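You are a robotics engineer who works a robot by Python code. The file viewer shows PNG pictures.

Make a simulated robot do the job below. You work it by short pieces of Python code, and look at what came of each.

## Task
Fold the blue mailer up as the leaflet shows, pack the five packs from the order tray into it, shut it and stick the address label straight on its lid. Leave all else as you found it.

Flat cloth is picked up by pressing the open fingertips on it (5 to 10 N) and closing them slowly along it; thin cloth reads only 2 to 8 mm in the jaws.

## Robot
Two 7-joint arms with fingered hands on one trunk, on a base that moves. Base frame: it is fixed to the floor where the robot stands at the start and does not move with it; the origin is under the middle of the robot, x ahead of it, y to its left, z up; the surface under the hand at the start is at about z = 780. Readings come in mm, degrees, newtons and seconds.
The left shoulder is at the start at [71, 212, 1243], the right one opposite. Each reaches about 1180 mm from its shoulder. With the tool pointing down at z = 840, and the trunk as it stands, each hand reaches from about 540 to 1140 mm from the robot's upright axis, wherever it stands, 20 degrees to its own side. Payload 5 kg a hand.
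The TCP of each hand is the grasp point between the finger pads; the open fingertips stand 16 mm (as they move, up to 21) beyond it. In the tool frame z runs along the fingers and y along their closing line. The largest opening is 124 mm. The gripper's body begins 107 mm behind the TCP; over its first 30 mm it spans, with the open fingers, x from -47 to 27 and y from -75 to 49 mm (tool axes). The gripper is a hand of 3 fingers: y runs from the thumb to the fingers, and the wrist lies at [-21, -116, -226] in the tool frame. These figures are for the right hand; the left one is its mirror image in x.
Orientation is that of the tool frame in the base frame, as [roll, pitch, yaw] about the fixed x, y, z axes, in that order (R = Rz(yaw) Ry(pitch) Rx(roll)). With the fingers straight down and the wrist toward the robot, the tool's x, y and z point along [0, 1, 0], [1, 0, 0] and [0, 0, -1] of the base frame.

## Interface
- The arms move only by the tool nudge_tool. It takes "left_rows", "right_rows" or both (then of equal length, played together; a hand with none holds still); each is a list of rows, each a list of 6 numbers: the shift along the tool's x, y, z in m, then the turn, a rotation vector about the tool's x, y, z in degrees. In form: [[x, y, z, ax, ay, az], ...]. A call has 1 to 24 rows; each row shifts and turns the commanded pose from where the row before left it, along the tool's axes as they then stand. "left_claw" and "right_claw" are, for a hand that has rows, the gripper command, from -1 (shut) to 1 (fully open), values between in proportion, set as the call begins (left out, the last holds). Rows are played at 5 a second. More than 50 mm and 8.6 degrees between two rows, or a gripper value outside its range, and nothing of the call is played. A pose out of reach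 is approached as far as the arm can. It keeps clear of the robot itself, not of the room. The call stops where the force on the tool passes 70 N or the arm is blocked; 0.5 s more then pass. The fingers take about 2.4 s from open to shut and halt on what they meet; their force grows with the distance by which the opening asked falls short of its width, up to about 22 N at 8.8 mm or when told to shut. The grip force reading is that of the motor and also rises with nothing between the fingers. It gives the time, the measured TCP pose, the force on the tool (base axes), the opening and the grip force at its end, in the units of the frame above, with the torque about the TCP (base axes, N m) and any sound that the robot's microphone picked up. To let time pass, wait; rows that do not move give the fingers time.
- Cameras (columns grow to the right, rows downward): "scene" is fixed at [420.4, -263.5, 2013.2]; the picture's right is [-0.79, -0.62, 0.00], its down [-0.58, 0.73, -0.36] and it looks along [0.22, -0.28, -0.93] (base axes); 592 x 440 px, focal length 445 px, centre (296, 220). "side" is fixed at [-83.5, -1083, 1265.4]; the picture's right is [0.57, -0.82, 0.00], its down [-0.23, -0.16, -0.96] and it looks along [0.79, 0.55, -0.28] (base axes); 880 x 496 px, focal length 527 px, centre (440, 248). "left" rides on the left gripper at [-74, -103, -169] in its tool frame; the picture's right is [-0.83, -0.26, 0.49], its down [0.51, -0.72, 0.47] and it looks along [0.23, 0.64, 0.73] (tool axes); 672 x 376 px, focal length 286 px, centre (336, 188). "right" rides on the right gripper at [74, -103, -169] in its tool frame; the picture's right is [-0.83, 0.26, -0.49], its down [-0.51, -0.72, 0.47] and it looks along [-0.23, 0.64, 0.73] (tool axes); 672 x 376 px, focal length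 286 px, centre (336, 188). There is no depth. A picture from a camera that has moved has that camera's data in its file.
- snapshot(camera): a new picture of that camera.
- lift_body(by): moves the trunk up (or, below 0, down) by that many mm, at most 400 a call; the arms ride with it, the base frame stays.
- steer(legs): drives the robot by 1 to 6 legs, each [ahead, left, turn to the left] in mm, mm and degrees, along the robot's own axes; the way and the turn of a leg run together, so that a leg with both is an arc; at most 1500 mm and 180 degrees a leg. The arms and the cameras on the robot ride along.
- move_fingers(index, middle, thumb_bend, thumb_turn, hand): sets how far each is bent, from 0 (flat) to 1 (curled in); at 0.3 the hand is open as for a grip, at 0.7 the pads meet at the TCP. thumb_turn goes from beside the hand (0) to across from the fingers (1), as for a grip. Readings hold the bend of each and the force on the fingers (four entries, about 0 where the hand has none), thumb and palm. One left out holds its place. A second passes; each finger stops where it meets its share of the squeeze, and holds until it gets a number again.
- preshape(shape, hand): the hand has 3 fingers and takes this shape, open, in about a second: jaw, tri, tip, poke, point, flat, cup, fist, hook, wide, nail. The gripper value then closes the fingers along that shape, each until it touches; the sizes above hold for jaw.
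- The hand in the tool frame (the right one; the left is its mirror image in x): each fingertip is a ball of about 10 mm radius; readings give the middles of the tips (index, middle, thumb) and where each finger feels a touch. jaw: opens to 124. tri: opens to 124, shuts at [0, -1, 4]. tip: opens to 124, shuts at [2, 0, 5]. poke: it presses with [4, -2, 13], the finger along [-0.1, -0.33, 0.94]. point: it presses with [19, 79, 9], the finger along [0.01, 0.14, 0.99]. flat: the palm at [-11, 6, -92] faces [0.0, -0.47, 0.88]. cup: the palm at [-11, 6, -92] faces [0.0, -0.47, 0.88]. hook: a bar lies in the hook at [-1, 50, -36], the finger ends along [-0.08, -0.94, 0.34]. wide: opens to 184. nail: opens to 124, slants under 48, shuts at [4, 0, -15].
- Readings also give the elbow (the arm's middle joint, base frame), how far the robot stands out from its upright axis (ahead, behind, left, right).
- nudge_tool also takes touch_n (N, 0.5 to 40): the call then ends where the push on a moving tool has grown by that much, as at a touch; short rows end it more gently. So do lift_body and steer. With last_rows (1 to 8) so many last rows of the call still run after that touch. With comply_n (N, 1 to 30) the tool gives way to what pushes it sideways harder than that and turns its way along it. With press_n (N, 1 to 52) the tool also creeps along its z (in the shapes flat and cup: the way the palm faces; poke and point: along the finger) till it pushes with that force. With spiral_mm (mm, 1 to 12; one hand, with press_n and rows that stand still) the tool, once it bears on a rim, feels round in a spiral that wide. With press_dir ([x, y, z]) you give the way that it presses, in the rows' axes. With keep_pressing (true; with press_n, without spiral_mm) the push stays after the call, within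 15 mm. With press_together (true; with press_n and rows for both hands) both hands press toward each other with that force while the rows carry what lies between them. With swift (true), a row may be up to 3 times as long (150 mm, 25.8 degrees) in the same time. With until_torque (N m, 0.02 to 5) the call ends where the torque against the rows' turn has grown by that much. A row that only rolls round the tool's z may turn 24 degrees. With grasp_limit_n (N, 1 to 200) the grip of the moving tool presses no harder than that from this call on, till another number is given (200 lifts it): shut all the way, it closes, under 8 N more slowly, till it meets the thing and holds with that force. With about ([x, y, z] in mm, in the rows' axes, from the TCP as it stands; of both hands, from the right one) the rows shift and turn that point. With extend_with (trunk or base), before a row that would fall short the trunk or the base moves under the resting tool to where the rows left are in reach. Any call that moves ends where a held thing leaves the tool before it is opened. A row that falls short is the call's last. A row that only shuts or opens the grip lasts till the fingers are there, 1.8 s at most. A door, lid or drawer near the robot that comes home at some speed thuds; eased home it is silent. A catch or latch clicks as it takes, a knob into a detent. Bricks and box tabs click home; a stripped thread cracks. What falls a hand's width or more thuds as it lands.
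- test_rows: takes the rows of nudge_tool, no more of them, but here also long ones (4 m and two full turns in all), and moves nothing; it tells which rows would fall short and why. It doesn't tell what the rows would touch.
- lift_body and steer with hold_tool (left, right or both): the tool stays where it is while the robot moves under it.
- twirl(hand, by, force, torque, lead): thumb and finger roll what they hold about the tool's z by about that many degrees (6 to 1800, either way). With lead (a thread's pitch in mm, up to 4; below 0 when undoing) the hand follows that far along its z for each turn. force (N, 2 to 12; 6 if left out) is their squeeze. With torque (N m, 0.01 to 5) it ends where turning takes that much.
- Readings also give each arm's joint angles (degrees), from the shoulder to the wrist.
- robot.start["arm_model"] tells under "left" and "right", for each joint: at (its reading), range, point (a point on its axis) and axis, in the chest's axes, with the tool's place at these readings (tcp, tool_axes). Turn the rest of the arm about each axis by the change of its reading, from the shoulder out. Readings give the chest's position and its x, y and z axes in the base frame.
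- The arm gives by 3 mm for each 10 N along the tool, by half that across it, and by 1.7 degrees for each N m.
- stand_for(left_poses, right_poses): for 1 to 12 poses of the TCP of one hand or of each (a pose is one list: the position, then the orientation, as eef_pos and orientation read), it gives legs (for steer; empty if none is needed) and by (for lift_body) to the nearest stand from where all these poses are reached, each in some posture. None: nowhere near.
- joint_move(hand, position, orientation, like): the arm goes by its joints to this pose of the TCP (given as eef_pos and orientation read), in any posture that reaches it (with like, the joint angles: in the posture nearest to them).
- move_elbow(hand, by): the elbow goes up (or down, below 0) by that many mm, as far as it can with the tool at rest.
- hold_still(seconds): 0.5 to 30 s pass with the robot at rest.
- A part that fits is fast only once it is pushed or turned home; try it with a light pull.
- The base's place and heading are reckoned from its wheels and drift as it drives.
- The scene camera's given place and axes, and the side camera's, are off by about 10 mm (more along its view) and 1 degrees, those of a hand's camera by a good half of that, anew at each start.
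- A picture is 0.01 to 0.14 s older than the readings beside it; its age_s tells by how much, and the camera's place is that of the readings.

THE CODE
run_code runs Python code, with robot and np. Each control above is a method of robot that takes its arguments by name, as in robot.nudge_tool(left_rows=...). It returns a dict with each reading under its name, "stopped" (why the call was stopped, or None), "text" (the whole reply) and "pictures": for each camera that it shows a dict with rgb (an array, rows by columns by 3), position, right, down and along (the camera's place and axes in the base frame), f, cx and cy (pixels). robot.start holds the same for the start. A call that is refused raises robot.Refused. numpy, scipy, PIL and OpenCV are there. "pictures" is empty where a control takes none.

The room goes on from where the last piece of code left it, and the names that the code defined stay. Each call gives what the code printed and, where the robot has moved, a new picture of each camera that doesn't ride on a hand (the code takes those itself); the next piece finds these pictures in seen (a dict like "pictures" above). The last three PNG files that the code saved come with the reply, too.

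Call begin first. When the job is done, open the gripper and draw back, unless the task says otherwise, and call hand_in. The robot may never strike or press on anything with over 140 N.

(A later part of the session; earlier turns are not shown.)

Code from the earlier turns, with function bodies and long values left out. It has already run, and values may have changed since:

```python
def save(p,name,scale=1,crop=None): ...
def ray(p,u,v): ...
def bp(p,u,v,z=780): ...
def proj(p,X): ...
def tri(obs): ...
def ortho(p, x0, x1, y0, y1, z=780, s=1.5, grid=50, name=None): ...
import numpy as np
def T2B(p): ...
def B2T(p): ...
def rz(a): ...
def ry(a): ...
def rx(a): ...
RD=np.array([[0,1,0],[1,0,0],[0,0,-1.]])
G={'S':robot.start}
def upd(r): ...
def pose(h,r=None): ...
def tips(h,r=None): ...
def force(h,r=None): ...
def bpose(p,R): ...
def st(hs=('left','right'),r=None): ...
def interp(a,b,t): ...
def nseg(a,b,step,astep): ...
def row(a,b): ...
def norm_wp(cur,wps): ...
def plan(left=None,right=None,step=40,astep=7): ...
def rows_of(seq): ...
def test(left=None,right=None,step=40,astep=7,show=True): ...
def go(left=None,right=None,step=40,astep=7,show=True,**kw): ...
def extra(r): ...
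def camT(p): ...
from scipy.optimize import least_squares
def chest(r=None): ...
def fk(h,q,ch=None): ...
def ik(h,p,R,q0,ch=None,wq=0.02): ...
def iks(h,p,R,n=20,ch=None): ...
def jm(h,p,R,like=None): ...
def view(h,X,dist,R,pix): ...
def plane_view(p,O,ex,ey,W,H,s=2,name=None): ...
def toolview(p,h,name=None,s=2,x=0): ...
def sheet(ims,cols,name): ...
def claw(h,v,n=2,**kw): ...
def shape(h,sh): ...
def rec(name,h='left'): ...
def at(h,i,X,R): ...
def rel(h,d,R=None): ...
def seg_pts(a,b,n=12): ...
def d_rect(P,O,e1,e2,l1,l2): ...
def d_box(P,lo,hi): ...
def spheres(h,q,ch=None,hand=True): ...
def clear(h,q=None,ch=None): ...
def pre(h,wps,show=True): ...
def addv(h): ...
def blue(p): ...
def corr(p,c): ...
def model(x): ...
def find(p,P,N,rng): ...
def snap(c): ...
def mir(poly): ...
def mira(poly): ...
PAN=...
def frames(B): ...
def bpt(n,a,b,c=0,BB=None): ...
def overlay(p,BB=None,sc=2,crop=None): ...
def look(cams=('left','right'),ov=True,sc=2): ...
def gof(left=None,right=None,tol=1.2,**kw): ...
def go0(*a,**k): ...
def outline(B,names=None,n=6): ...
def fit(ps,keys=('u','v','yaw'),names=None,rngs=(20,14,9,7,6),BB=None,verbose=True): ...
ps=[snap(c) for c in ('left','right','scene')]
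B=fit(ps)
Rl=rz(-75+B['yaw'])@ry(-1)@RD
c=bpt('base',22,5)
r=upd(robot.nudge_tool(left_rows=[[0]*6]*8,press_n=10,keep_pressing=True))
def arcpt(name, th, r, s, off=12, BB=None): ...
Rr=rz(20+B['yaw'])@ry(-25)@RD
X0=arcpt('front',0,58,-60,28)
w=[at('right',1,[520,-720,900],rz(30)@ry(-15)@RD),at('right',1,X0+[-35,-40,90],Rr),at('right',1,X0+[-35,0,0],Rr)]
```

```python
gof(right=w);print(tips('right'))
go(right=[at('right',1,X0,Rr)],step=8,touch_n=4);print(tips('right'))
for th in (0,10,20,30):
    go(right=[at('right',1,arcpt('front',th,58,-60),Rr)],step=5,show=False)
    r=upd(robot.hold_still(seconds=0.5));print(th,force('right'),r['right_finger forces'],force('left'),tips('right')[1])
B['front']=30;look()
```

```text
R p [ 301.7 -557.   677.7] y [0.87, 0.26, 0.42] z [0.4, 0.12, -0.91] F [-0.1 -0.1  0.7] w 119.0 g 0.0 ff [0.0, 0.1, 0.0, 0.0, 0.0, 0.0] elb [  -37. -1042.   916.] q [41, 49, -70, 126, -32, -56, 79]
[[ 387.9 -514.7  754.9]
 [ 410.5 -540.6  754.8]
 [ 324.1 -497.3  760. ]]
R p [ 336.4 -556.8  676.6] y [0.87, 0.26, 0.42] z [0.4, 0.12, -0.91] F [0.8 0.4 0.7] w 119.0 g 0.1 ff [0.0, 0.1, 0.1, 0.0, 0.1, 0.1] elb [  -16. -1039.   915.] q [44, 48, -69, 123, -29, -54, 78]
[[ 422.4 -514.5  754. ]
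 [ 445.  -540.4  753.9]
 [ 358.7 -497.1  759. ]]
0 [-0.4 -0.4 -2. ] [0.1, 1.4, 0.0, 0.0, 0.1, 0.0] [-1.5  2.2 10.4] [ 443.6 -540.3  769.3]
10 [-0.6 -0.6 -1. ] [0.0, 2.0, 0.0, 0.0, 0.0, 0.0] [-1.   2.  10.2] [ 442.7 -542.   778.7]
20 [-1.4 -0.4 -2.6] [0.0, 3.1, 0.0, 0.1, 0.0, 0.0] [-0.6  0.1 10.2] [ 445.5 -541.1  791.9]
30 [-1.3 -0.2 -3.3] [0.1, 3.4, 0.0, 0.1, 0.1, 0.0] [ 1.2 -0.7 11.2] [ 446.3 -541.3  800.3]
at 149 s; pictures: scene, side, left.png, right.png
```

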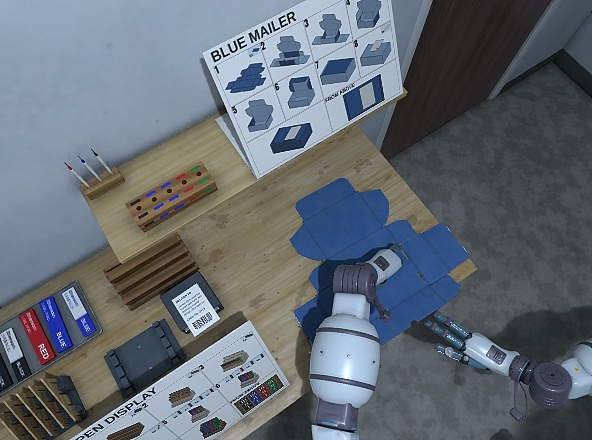

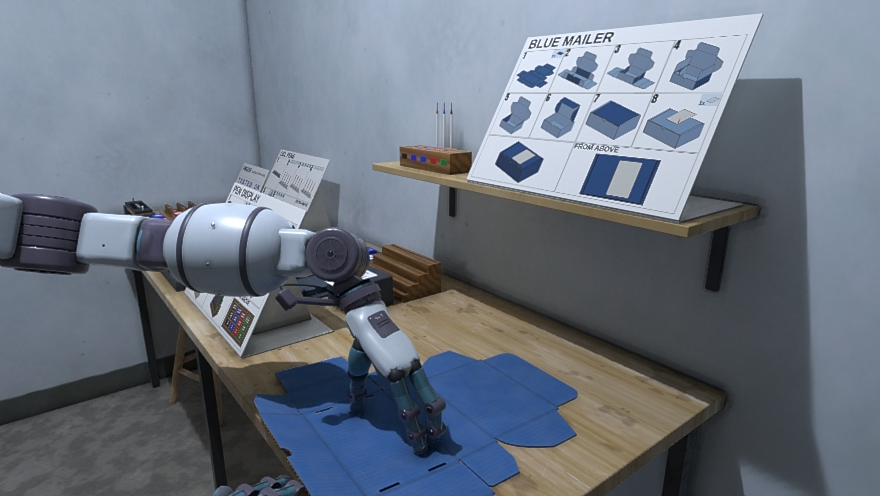

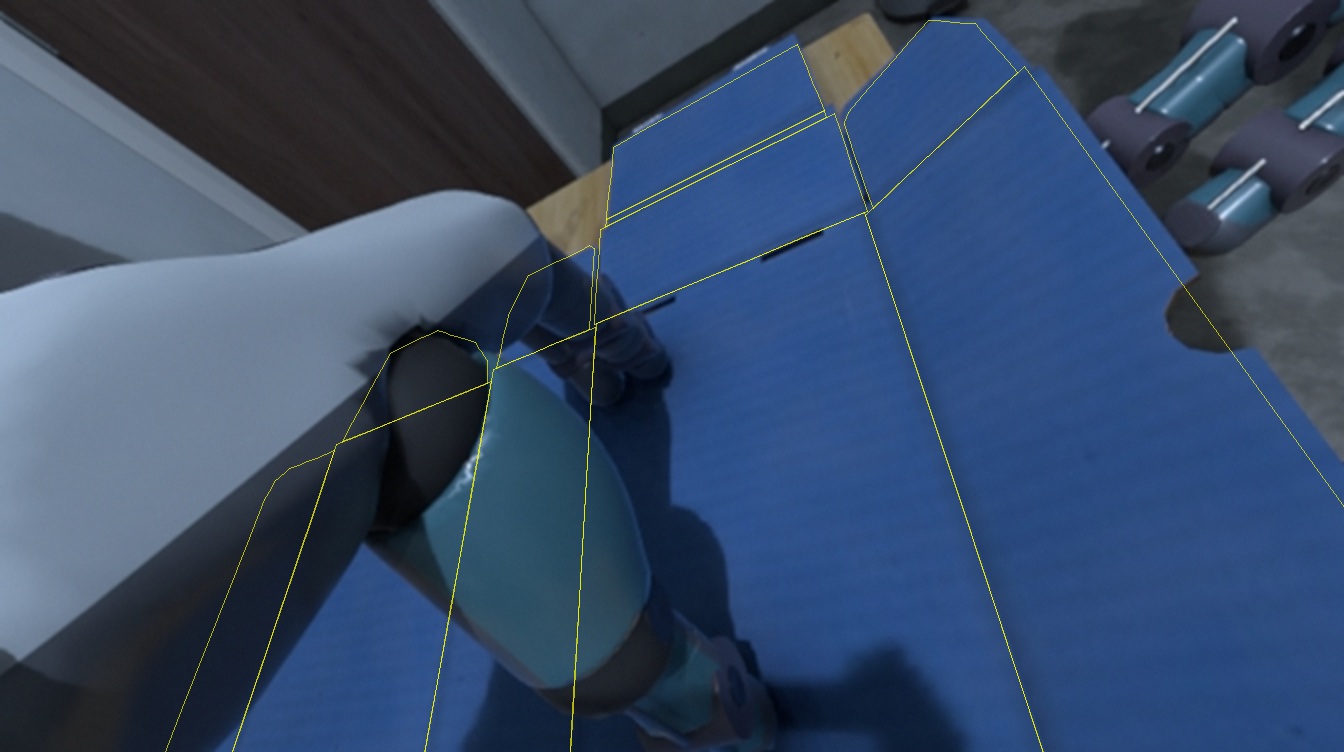

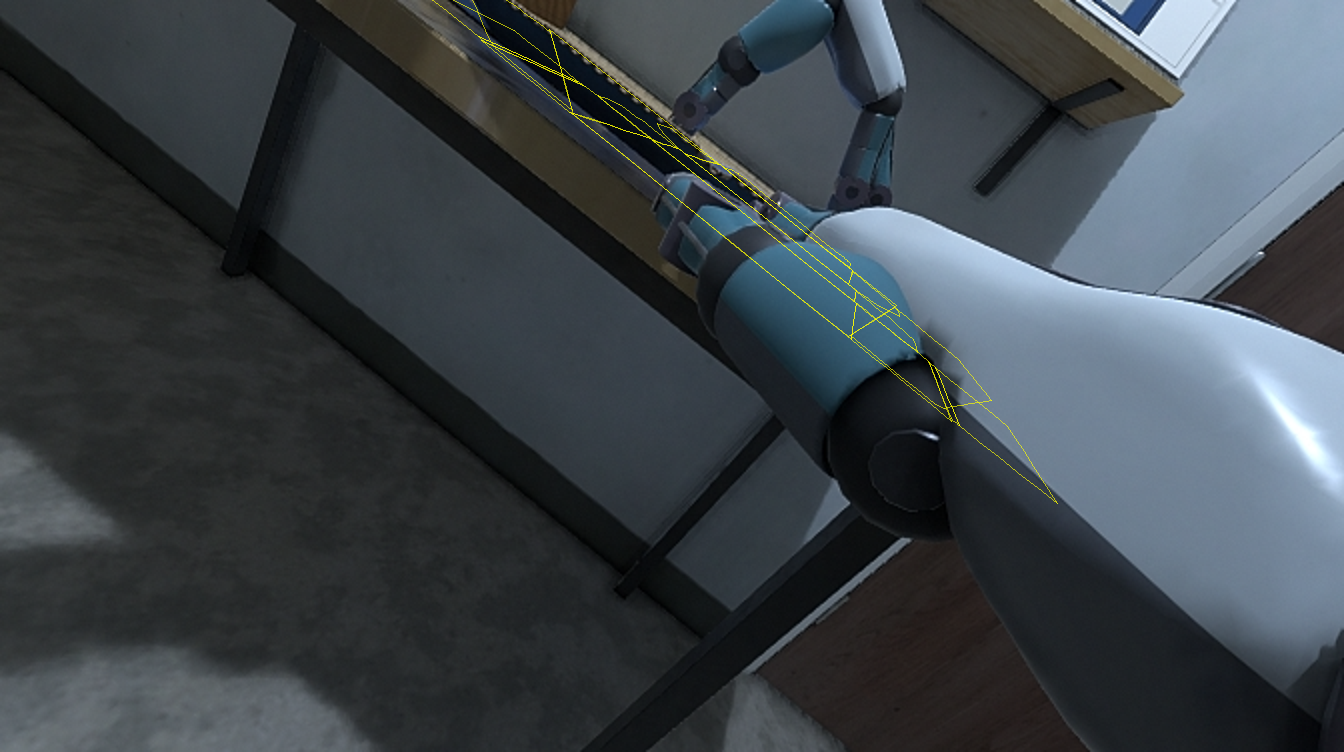

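```python
for th,r_ in ((40,55),(50,52),(60,52),(70,52),(80,52),(90,52)):
    go(right=[at('right',1,arcpt('front',th,r_,-60),Rr)],step=4,show=False)
    r=upd(robot.hold_still(seconds=0.5));print(th,force('right'),r['right_finger forces'],force('left'),tips('right')[1],pose('left')[0])
B['front']=90;look(('left','side'))
```

```text
40 [-2.5 -1.9 -2.8] [0.0, 4.3, 0.0, 0.0, 0.0, 0.1] [ 2.1  1.2 11.2] [ 452.  -541.2  808.2] [ 598.3 -484.4  800.1]
50 [-3.5 -1.5 -3.3] [0.0, 4.9, 0.1, 0.0, 0.0, 0.1] [ 2.7 -1.  10.6] [ 461.  -542.1  814.2] [ 599.4 -483.6  799.9]
60 [-3.6 -2.  -4.9] [0.1, 5.7, 0.0, 0.1, 0.0, 0.0] [ 4.7  0.1 12.6] [ 465.1 -541.6  820.8] [ 598.5 -483.5  801.1]
70 [-4.3 -2.4 -3. ] [0.1, 5.6, 0.0, 0.0, 0.1, 0.1] [ 3.8 -1.6 10.7] [ 472.9 -542.   828.7] [ 600.2 -485.2  802.5]
80 [-5.  -1.6 -4.2] [0.0, 5.1, 0.0, 0.1, 0.1, 0.0] [ 4.  -1.1  9.4] [ 482.4 -542.9  829.9] [ 598.8 -483.5  802.2]
90 [-2.3 -1.2 -3.3] [0.0, 4.1, 0.1, 0.1, 0.0, 0.0] [ 2.8 -0.7  9.5] [ 489.4 -541.3  836.2] [ 599.6 -483.6  800.7]
at 162 s; pictures: scene, side, left.png, side.png
```

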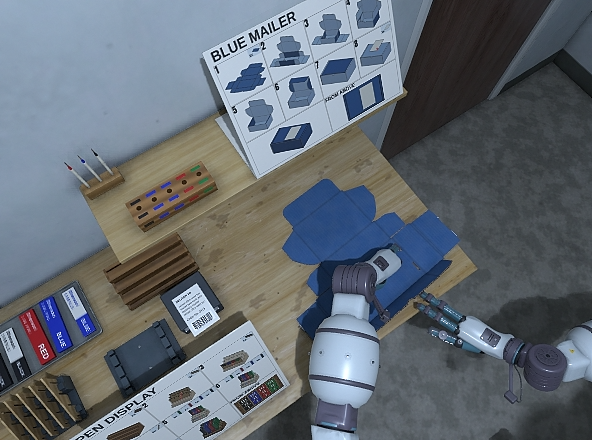

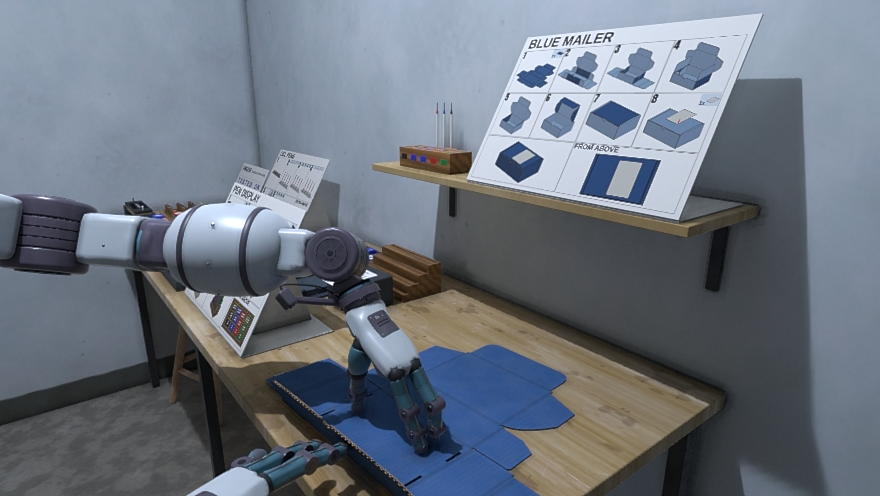

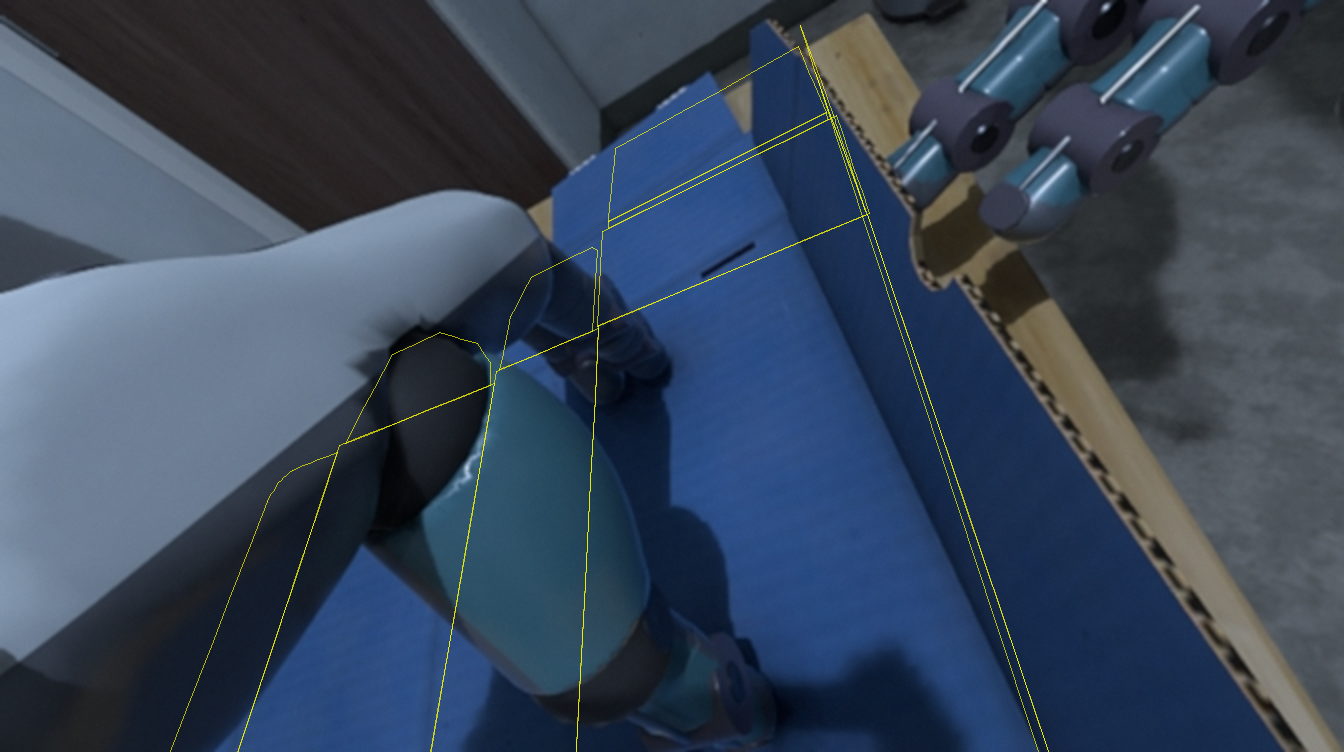

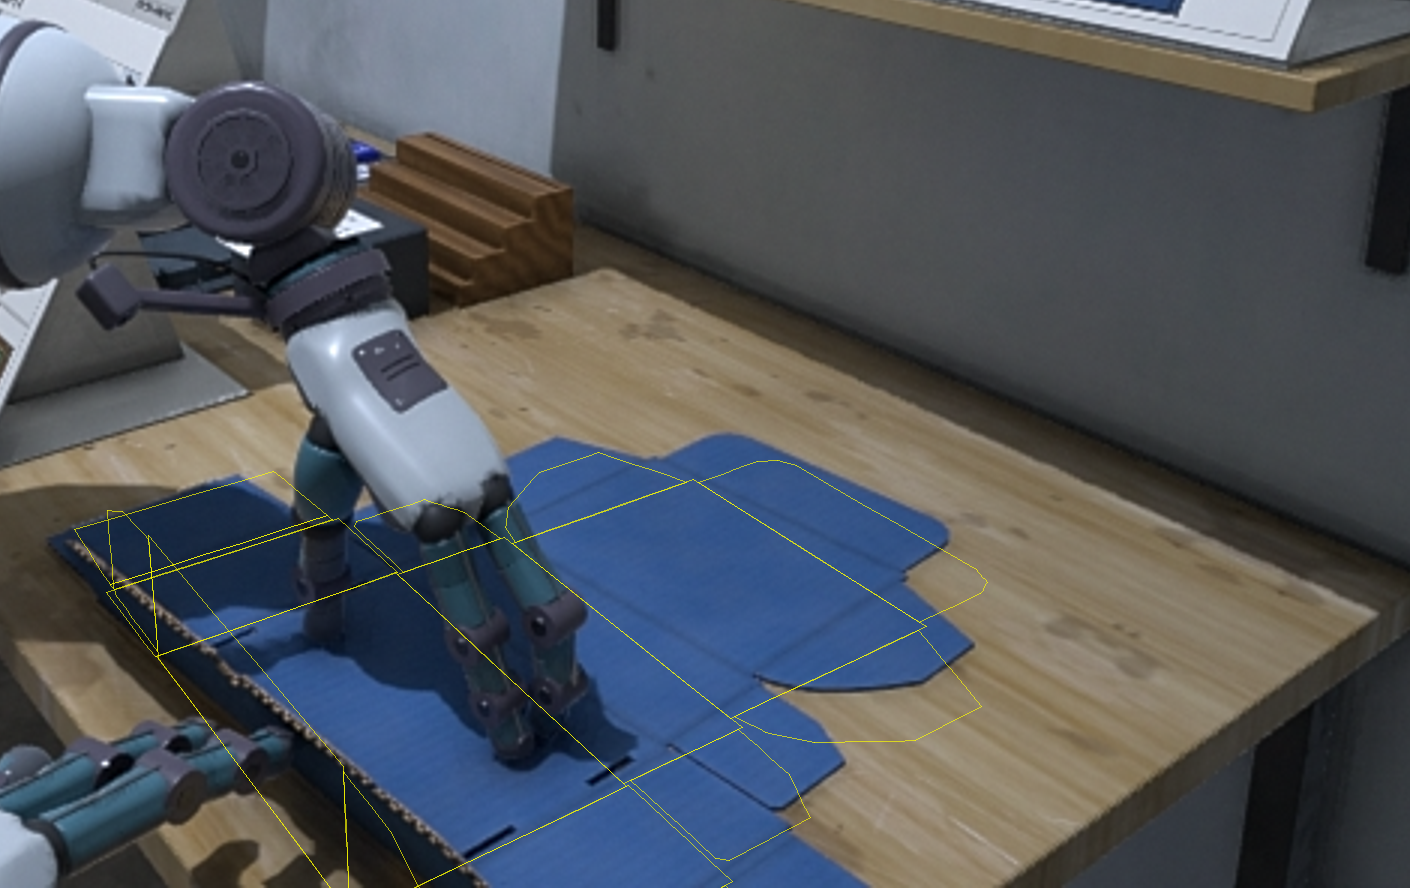

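```python
go(right=[rel('right',[-70,-10,30])],step=10)
go(right=[([470,-750,960],rz(45)@ry(-10)@RD)])
B.update(u=590,v=-480,yaw=5,front=45)
ps=[snap(c) for c in ('left','right','scene','side')]
B=fit(ps,names=['back','lid','tuck','duL','duR','beL','beR','inL','inR'],rngs=(25,20,14,9,7,6))
B=fit(ps,keys=('front',),names=['front','feL','feR'])
look(('left','right','side'))
```

```text
R p [ 310.8 -569.6  789.9] y [0.87, 0.27, 0.42] z [0.41, 0.12, -0.91] F [ 1.5 -0.6 -0.4] w 119.0 g 0.1 ff [0.0, 0.0, 0.0, 0.0, 0.0, 0.0] elb [   -6. -1068.   960.] q [47, 54, -68, 138, -20, -63, 72]
R p [ 468.2 -749.9  960.2] y [0.7, 0.69, 0.17] z [0.12, 0.12, -0.99] F [0.7 0.1 0. ] w 119.0 g 0.1 ff [0.0, 0.1, 0.0, 0.0, 0.0, 0.0] elb [   33. -1151.  1179.] q [90, 73, -70, 117, 82, -42, -2]
fit {'u': 590.5, 'v': -491.8, 'yaw': 5.2} [7, 19, 82, 0] 0.12
fit {'front': 42.8} [9, 5, 21, 0] 0.65
at 172 s; pictures: scene, side, left.png, right.png, side.png
```

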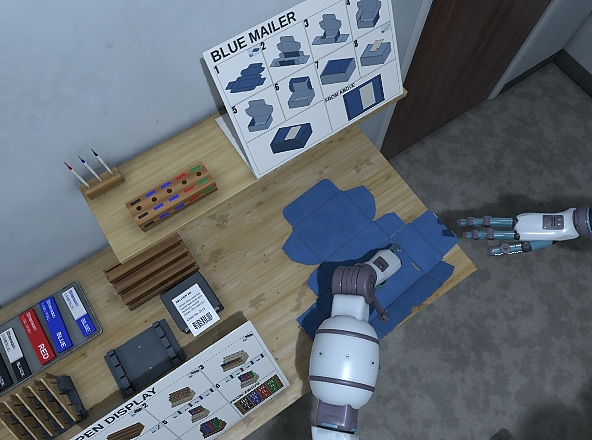

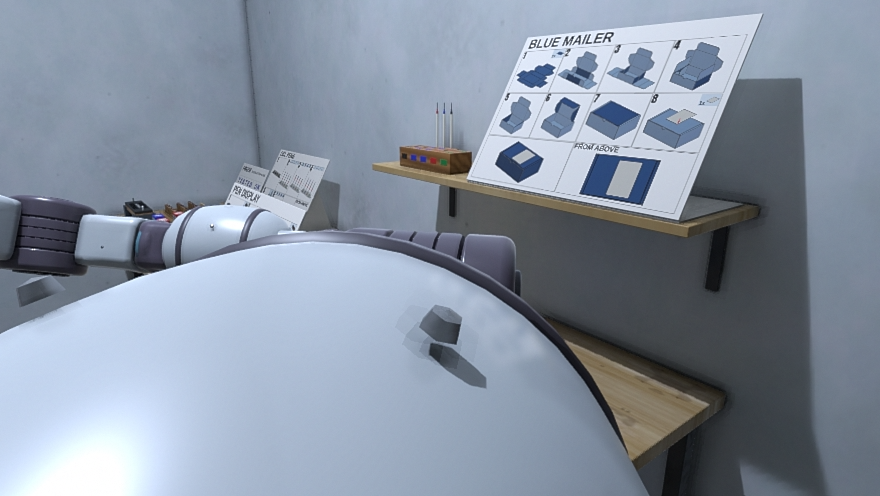

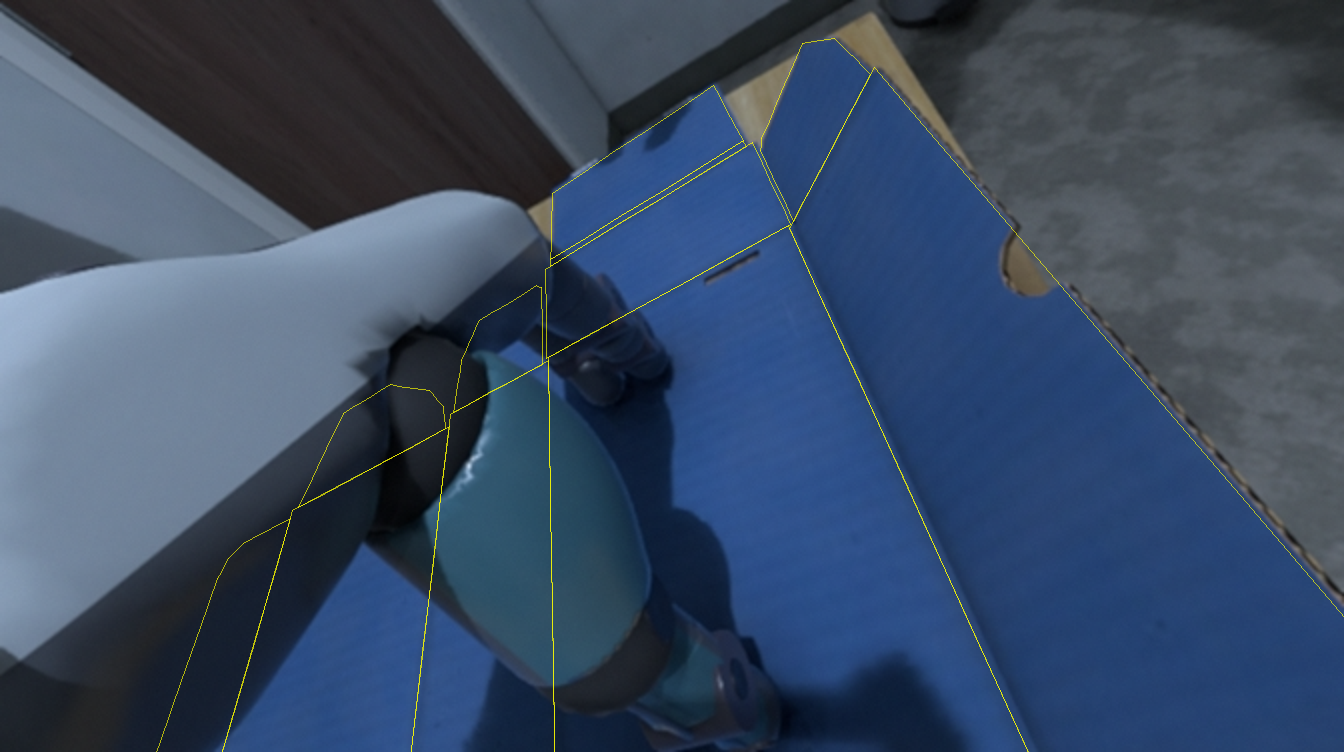

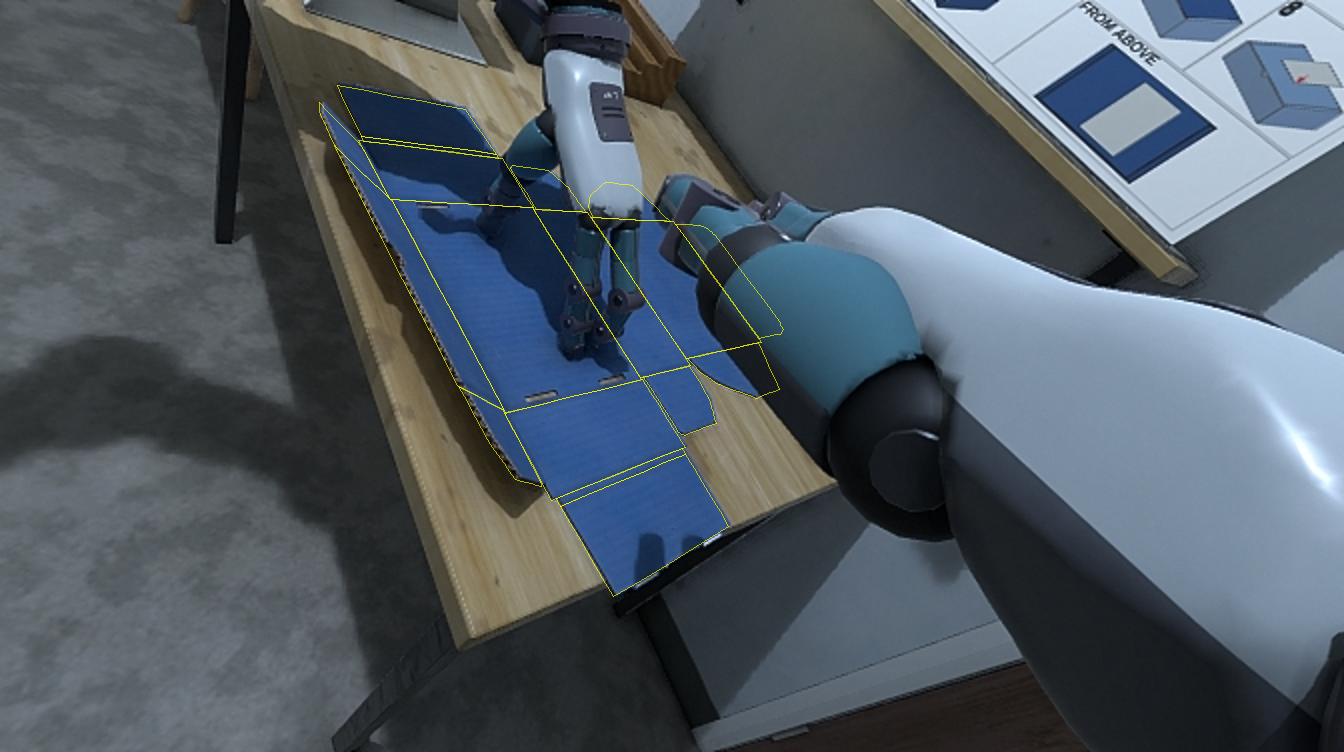

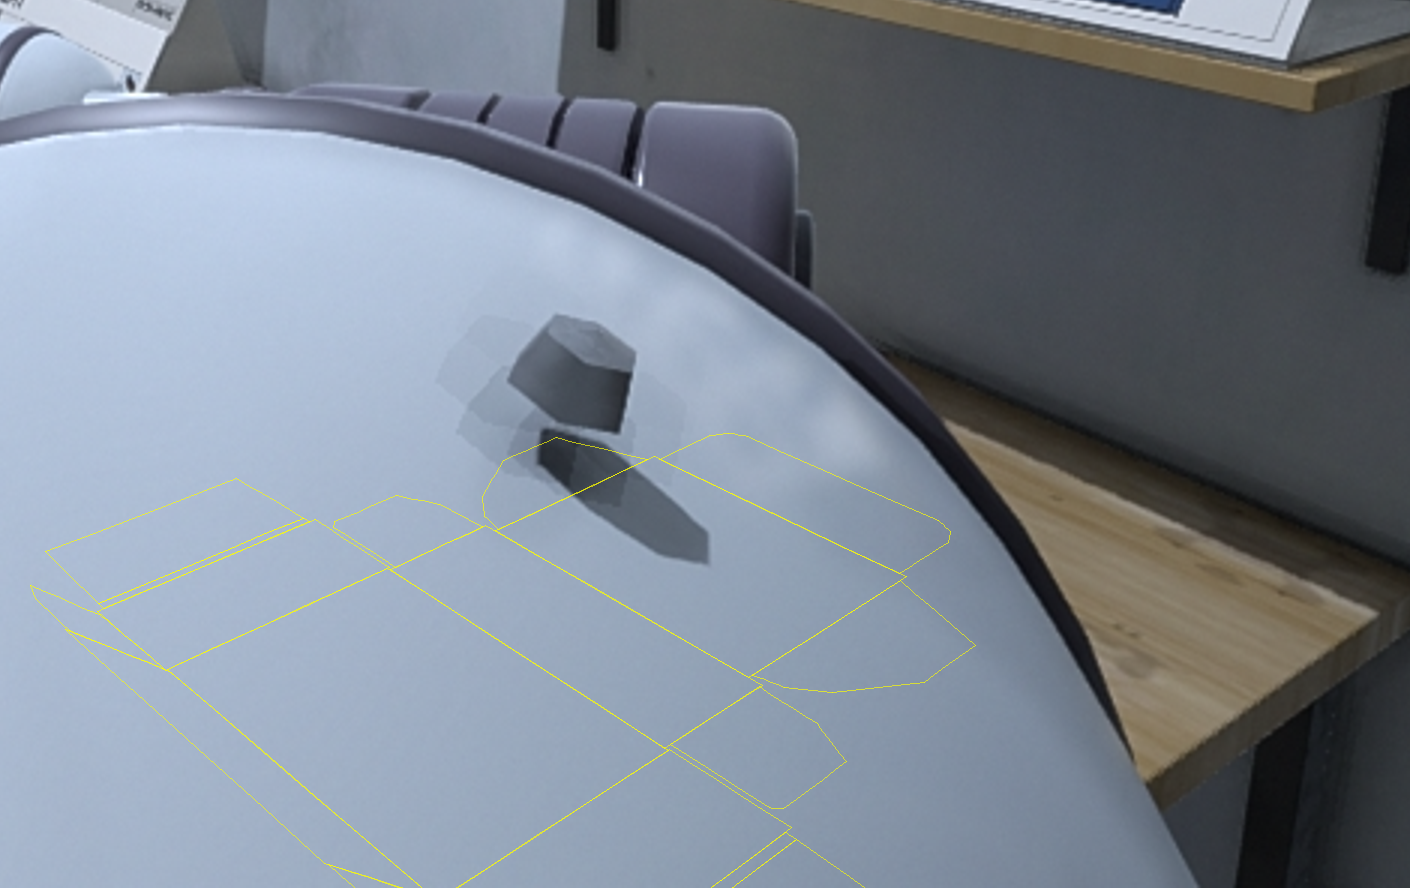

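```python
B['front']=44.
def tilt(B,ang):
    BB=dict(B);h=bpt('base',-69,0,-2,B);BB['pitch']=-ang
    d=h-bpt('base',-69,0,-2,BB);BB['u']+=d[0];BB['v']+=d[1];BB['z']+=d[2];return BB
def Ryz(y,z):
    z=np.array(z,float);z/=np.linalg.norm(z);y=np.array(y,float);y-=z*(y@z);y/=np.linalg.norm(y);return np.array([np.cross(y,z),y,z]).T
def dustpose(BB,b=-135,a=220):
    R,t=frames(BB)['lid'];return (R@[a,b,-1]+t,R@Ryz([0,0,-1],[0,1,0]))
B25=tilt(B,25)
g0=dustpose(B25,-200);g1=dustpose(B25);print(g0,g1[0])
w=[([600,-800,1000],rz(70)@ry(-30)@RD),(g0[0]+[0,-30,30],g0[1]),g0,g1]+[dustpose(dict(B,back=t)) for t in (35,60,90,115)]
for i in range(1,len(w)+1): pre('right',w[:i])
test(right=w);
```

```text
(array([ 800.2, -673.7,  903. ]), array([[ 0.9,  0.4, -0.1],
       [ 0.1,  0. ,  1. ],
       [ 0.4, -0.9,  0. ]])) [ 794.4 -608.9  903. ]
pre right {'pen': 642, 'shelf': 281, 'leaf': 294, 'table': 266} ikerr 0.0 q [ 82.  58. -51.  80. 131. -60. -69.]
pre right {'pen': 642, 'shelf': 107, 'leaf': 131, 'table': 136} ikerr 11.9 q [102.  19. -75.   9. 136. -80.  51.]
pre right {'pen': 642, 'shelf': 91, 'leaf': 120, 'table': 97} ikerr 12.3 q [100.  17. -76.   9. 137. -77.  50.]
pre right {'pen': 586, 'shelf': 52, 'leaf': 84, 'table': 85} ikerr 12.3 q [ 99.  16. -77.  15. 137. -73.  54.]
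pre right {'pen': 586, 'shelf': 52, 'leaf': 84, 'table': 49} ikerr 12.3 q [ 96.  15. -73.  13. 139. -68.  41.]
pre right {'pen': 578, 'shelf': 52, 'leaf': 84, 'table': 49} ikerr 12.3 q [ 85.  33. -64.  54. 140. -45.  29.]
pre right {'pen': 570, 'shelf': 52, 'leaf': 84, 'table': 49} ikerr 12.3 q [ 67.  36. -43.  69. 145. -40.  -5.]
pre right {'pen': 570, 'shelf': 52, 'leaf': 84, 'table': 49} ikerr 12.3 q [ 55.  31. -27.  72. 149. -51. -35.]
right hand would fall short: row 2, 3, 4 (row 2: the arm is stretched; short by 27.0 mm and 16.0 degrees; another posture of the arm reaches the last pose; with extend_with the robot looks for a place from which the rows are in reach)
right fingertips at the last pose, as now bent (base frame): [[494.0, -827.0, 982.0], [521.0, -826.0, 959.0], [430.0, -842.0, 993.0]]
at 174 s; pictures: scene, side
```

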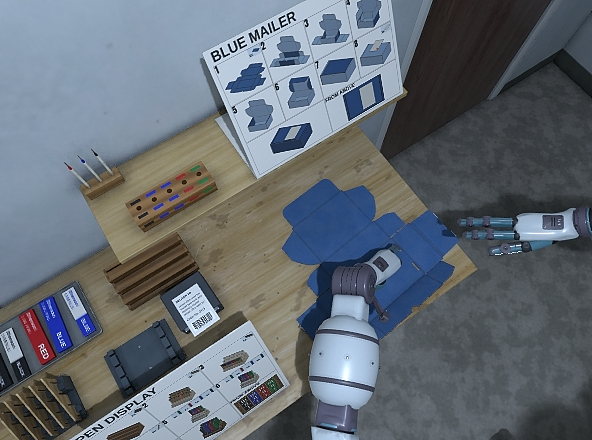

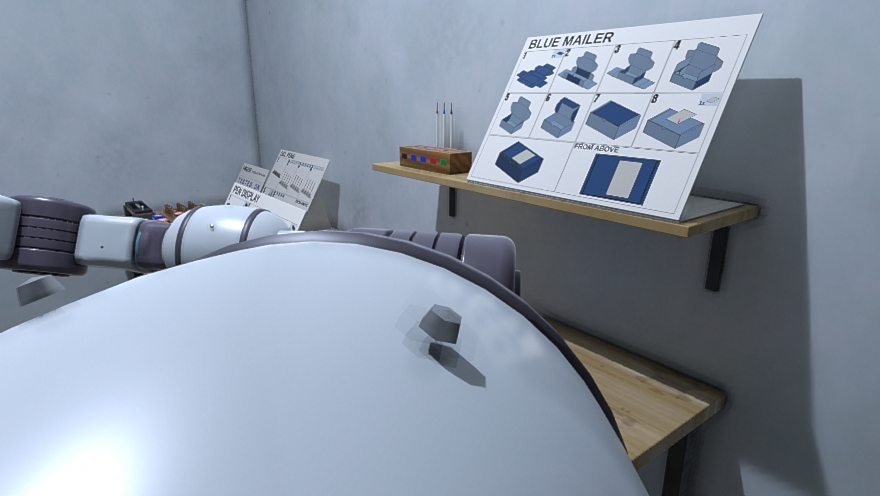

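```python
def dustpose(BB,back=0,phi=20,b=-135,a=220):
    R,t=frames(BB)['lid'];z=np.array([np.sin(np.radians(phi)),np.cos(np.radians(phi)),0]);return (R@(np.array([a,b,-1])-z*back)+t,R@Ryz([0,0,-1],z))
g0=dustpose(B25,70,25);g1=dustpose(B25,0,25)
w=[([600,-800,1000],rz(70)@ry(-30)@RD),(g0[0]+[0,-30,30],g0[1]),g0,g1]+[dustpose(dict(B,back=t),0,ph) for t,ph in ((40,22),(60,10),(90,0),(115,-5))]
for i in range(2,len(w)+1): pre('right',w[:i])
test(right=w)
fl=np.array([15.0,128.9,-22.5])
Rl=rz(B['yaw']-20)@ry(-5)@RD
def fpose(X,R): return (np.array(X)-R@fl,R)
X1=arcpt('front',44,55,60,-10);print(X1)
wl=[rel('left',[0,0,110]),fpose(X1+[0,0,90],Rl),fpose(X1,Rl),fpose(bpt('base',55,-45,60),Rl),fpose(bpt('base',55,-45,10),Rl)]
for i in range(2,len(wl)+1): pre('left',wl[:i])
test(left=wl);
```

```text
pre right {'pen': 642, 'shelf': 184, 'leaf': 210, 'table': 103} ikerr 0.0 q [ 94.  42. -82.  57. 151. -40.  69.]
pre right {'pen': 630, 'shelf': 181, 'leaf': 209, 'table': 62} ikerr 0.0 q [ 92.  39. -82.  56. 151. -38.  68.]
pre right {'pen': 570, 'shelf': 130, 'leaf': 159, 'table': 60} ikerr 0.0 q [ 94.  34. -84.  55. 150. -34.  71.]
pre right {'pen': 570, 'shelf': 130, 'leaf': 159, 'table': 33} ikerr 0.0 q [ 85.  31. -71.  50. 153. -36.  46.]
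pre right {'pen': 570, 'shelf': 130, 'leaf': 159, 'table': 33} ikerr 0.0 q [ 81.  34. -63.  56. 150. -40.  25.]
pre right {'pen': 570, 'shelf': 130, 'leaf': 159, 'table': 33} ikerr 0.0 q [ 69.  38. -47.  69. 149. -39.  -8.]
pre right {'pen': 570, 'shelf': 130, 'leaf': 159, 'table': 33} ikerr 0.0 q [ 56.  35. -32.  75. 150. -45. -37.]
every row is in reach
right fingertips at the last pose, as now bent (base frame): [[493.0, -825.0, 984.0], [519.0, -827.0, 961.0], [429.0, -837.0, 997.0]]
[ 483.8 -441.2  827.4]
pre left {'pen': 127, 'shelf': 226, 'leaf': 234, 'table': 128} ikerr 0.0 q [ 72.  48. -65. 137.  25. -84.  62.]
pre left {'pen': 127, 'shelf': 226, 'leaf': 234, 'table': 127} ikerr 0.0 q [ 65.  48. -70. 132.  15. -76.  63.]
pre left {'pen': 127, 'shelf': 226, 'leaf': 234, 'table': 97} ikerr 0.0 q [ 76.  31. -68. 108.  23. -73.  56.]
pre left {'pen': 127, 'shelf': 226, 'leaf': 234, 'table': 52} ikerr 0.0 q [ 74.  30. -70. 104.  20. -69.  56.]
every row is in reach
left fingertips at the last pose, as now bent (base frame): [[405.0, -687.0, 755.0], [417.0, -668.0, 754.0], [292.0, -611.0, 745.0]]
at 178 s; pictures: scene, side
```

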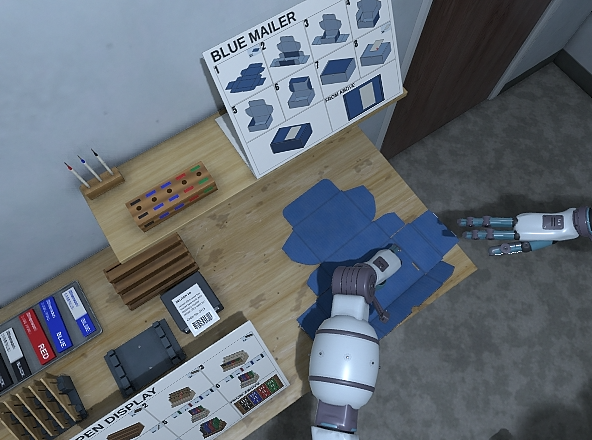

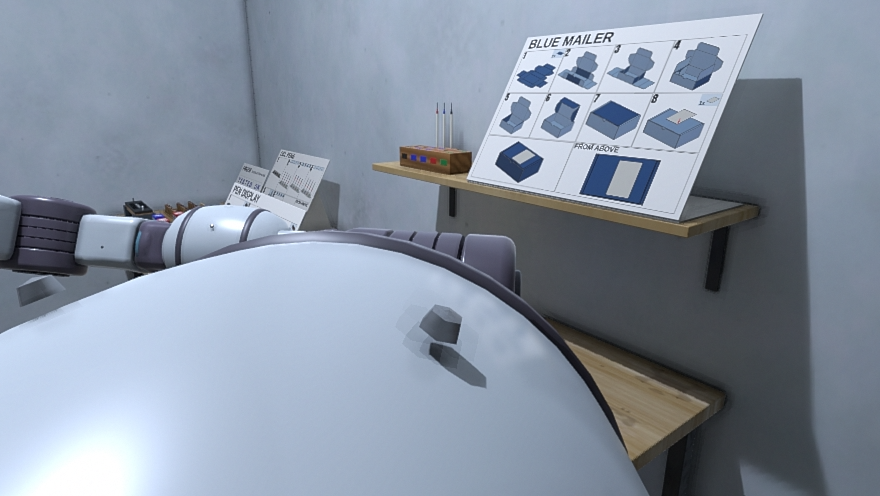

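```python
go(left=[rel('left',[0,0,120])],show=False)
shape('left','flat');shape('right','jaw')
print(G['S']['left_fingertips'])
gof(left=[at('left',1,X1+[0,0,90],Rl),at('left',1,X1+[0,0,20],Rl)])
g00=dustpose(B25,130,25)
gof(right=[([600,-800,1000],rz(70)@ry(-30)@RD),(g00[0]+[0,0,30],g00[1])],right_claw=0.0)
ps=[snap(c) for c in ('left','right','scene')]
B=fit(ps,names=['back','lid','tuck','duL','duR','beL','beR','inL','inR'],rngs=(9,7,6))
look(('left','right'))
```

```text
off target left 4.9 0.6
[[-16.0, 119.0, -30.0], [14.7, 130.7, -23.9], [-51.6, 68.9, -58.3]]
L p [ 357.6 -422.9  812.4] y [0.96, -0.25, 0.09] z [0.09, -0.02, -1.0] F [-0.7 -0.   0.3] w 0.0 g 0.0 ff [0.0, 0.1, 0.0, 0.1, 0.0, 0.0] elb [ 111.   58. 1009.] q [70, 49, -73, 133, 17, -77, 66]
R p [ 755.5 -730.8  908.5] y [0.42, 0.04, -0.91] z [0.3, 0.94, 0.18] F [ 0.5  1.1 -0.2] w 61.1 g 0.2 ff [0.0, 0.0, 0.0, 0.1, 0.1, 0.0] elb [  194. -1013.  1064.] q [86, 44, -69, 60, 139, -43, 74]
fit {'u': 590.5, 'v': -492.3, 'yaw': 5.3} [13, 22, 87] 0.09
at 195 s; pictures: scene, side, left.png, right.png
```

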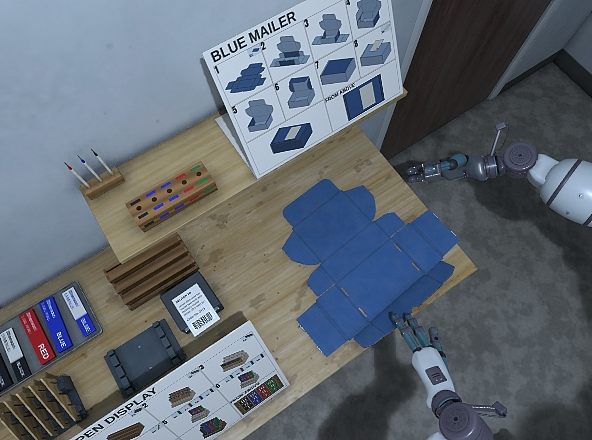

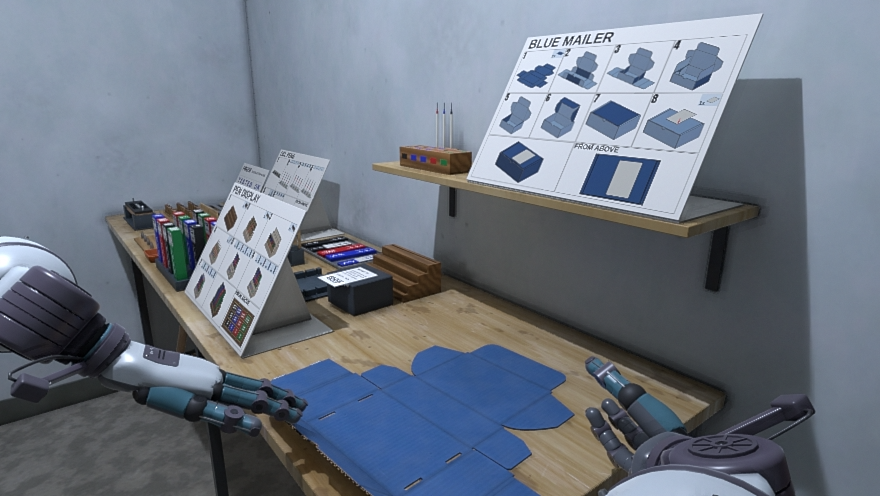

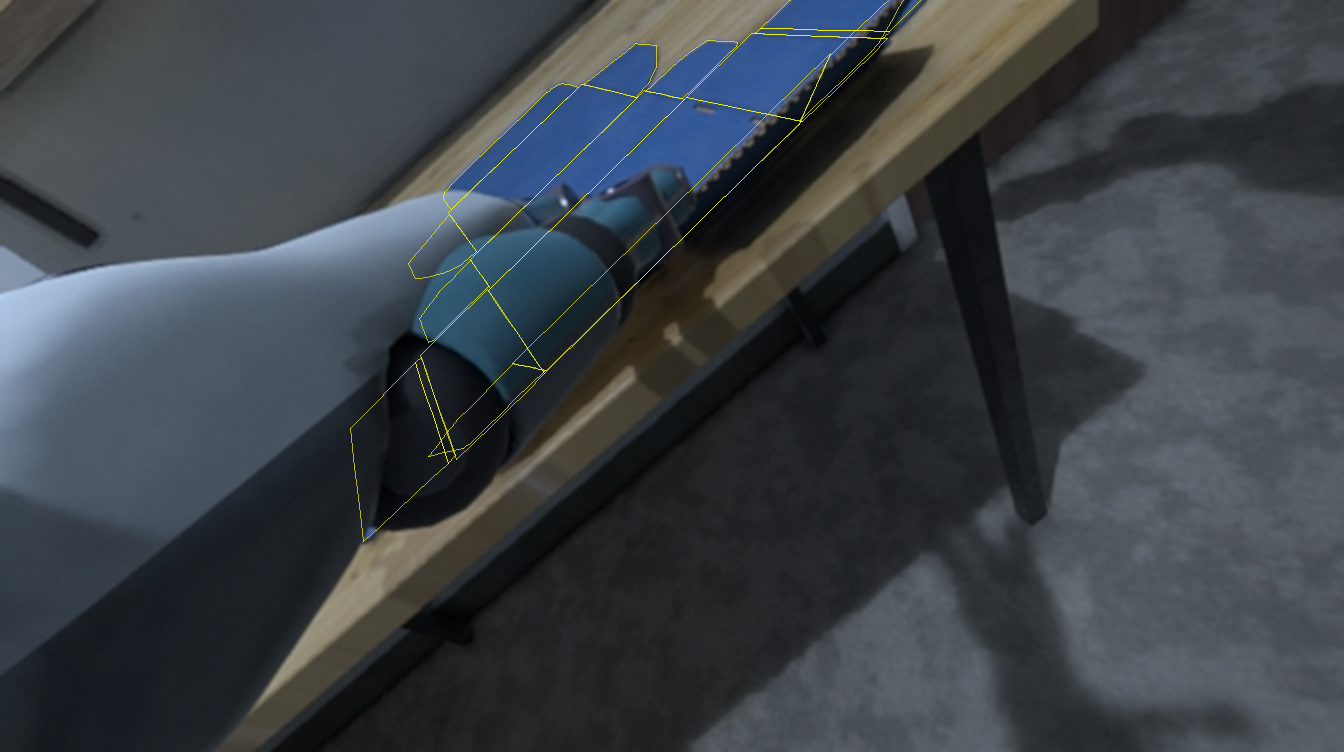

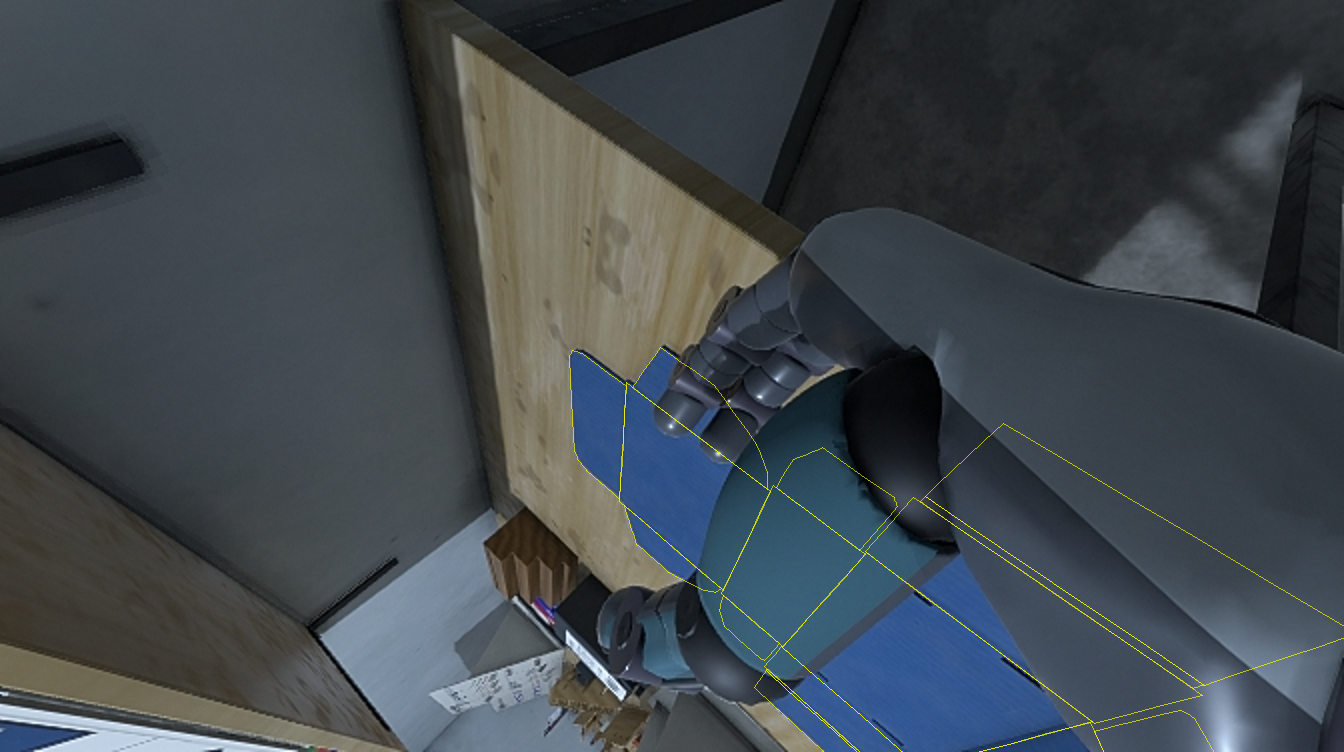

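```python
w=[at('left',1,arcpt('front',t,55,60,-10),Rl) for t in (44,38,32,26,20,16)]
go(left=w,step=3)
B25=tilt(B,25)
ps=[snap(c) for c in ('left','right','scene','side')]
Bt=fit(ps,keys=('u','v','yaw','pitch','z'),names=['lid','tuck','duL','duR','beL','beR','inL','inR'],BB=B25,rngs=(25,20,12,8,6))
print(B25)
overlay(ps[1],Bt).save('a.png');overlay(ps[3],Bt,3,(250,200,720,496)).save('b.png')
```

```text
L p [ 341.2 -425.   772.9] y [0.96, -0.26, 0.09] z [0.09, -0.02, -1.0] F [ 1.8 -0.6  2. ] w 0.0 g 0.0 ff [0.6, 1.2, 0.0, 0.1, 0.0, 0.1] elb [ 95.  57. 994.] q [67, 49, -76, 132, 11, -74, 68]
fit {'u': 586.7, 'v': -490.1, 'yaw': 5.6, 'pitch': -20.8, 'z': 782.6} [0, 0, 20, 13] 0.25
{'u': np.float64(583.2257105193448), 'v': np.float64(-493.01061167840646), 'yaw': 5.282296421682367, 'z': np.float64(810.9732756341816), 'pitch': -25, 'roll': 0, 'front': 44.0}
at 199 s; pictures: scene, side, a.png, b.png
```

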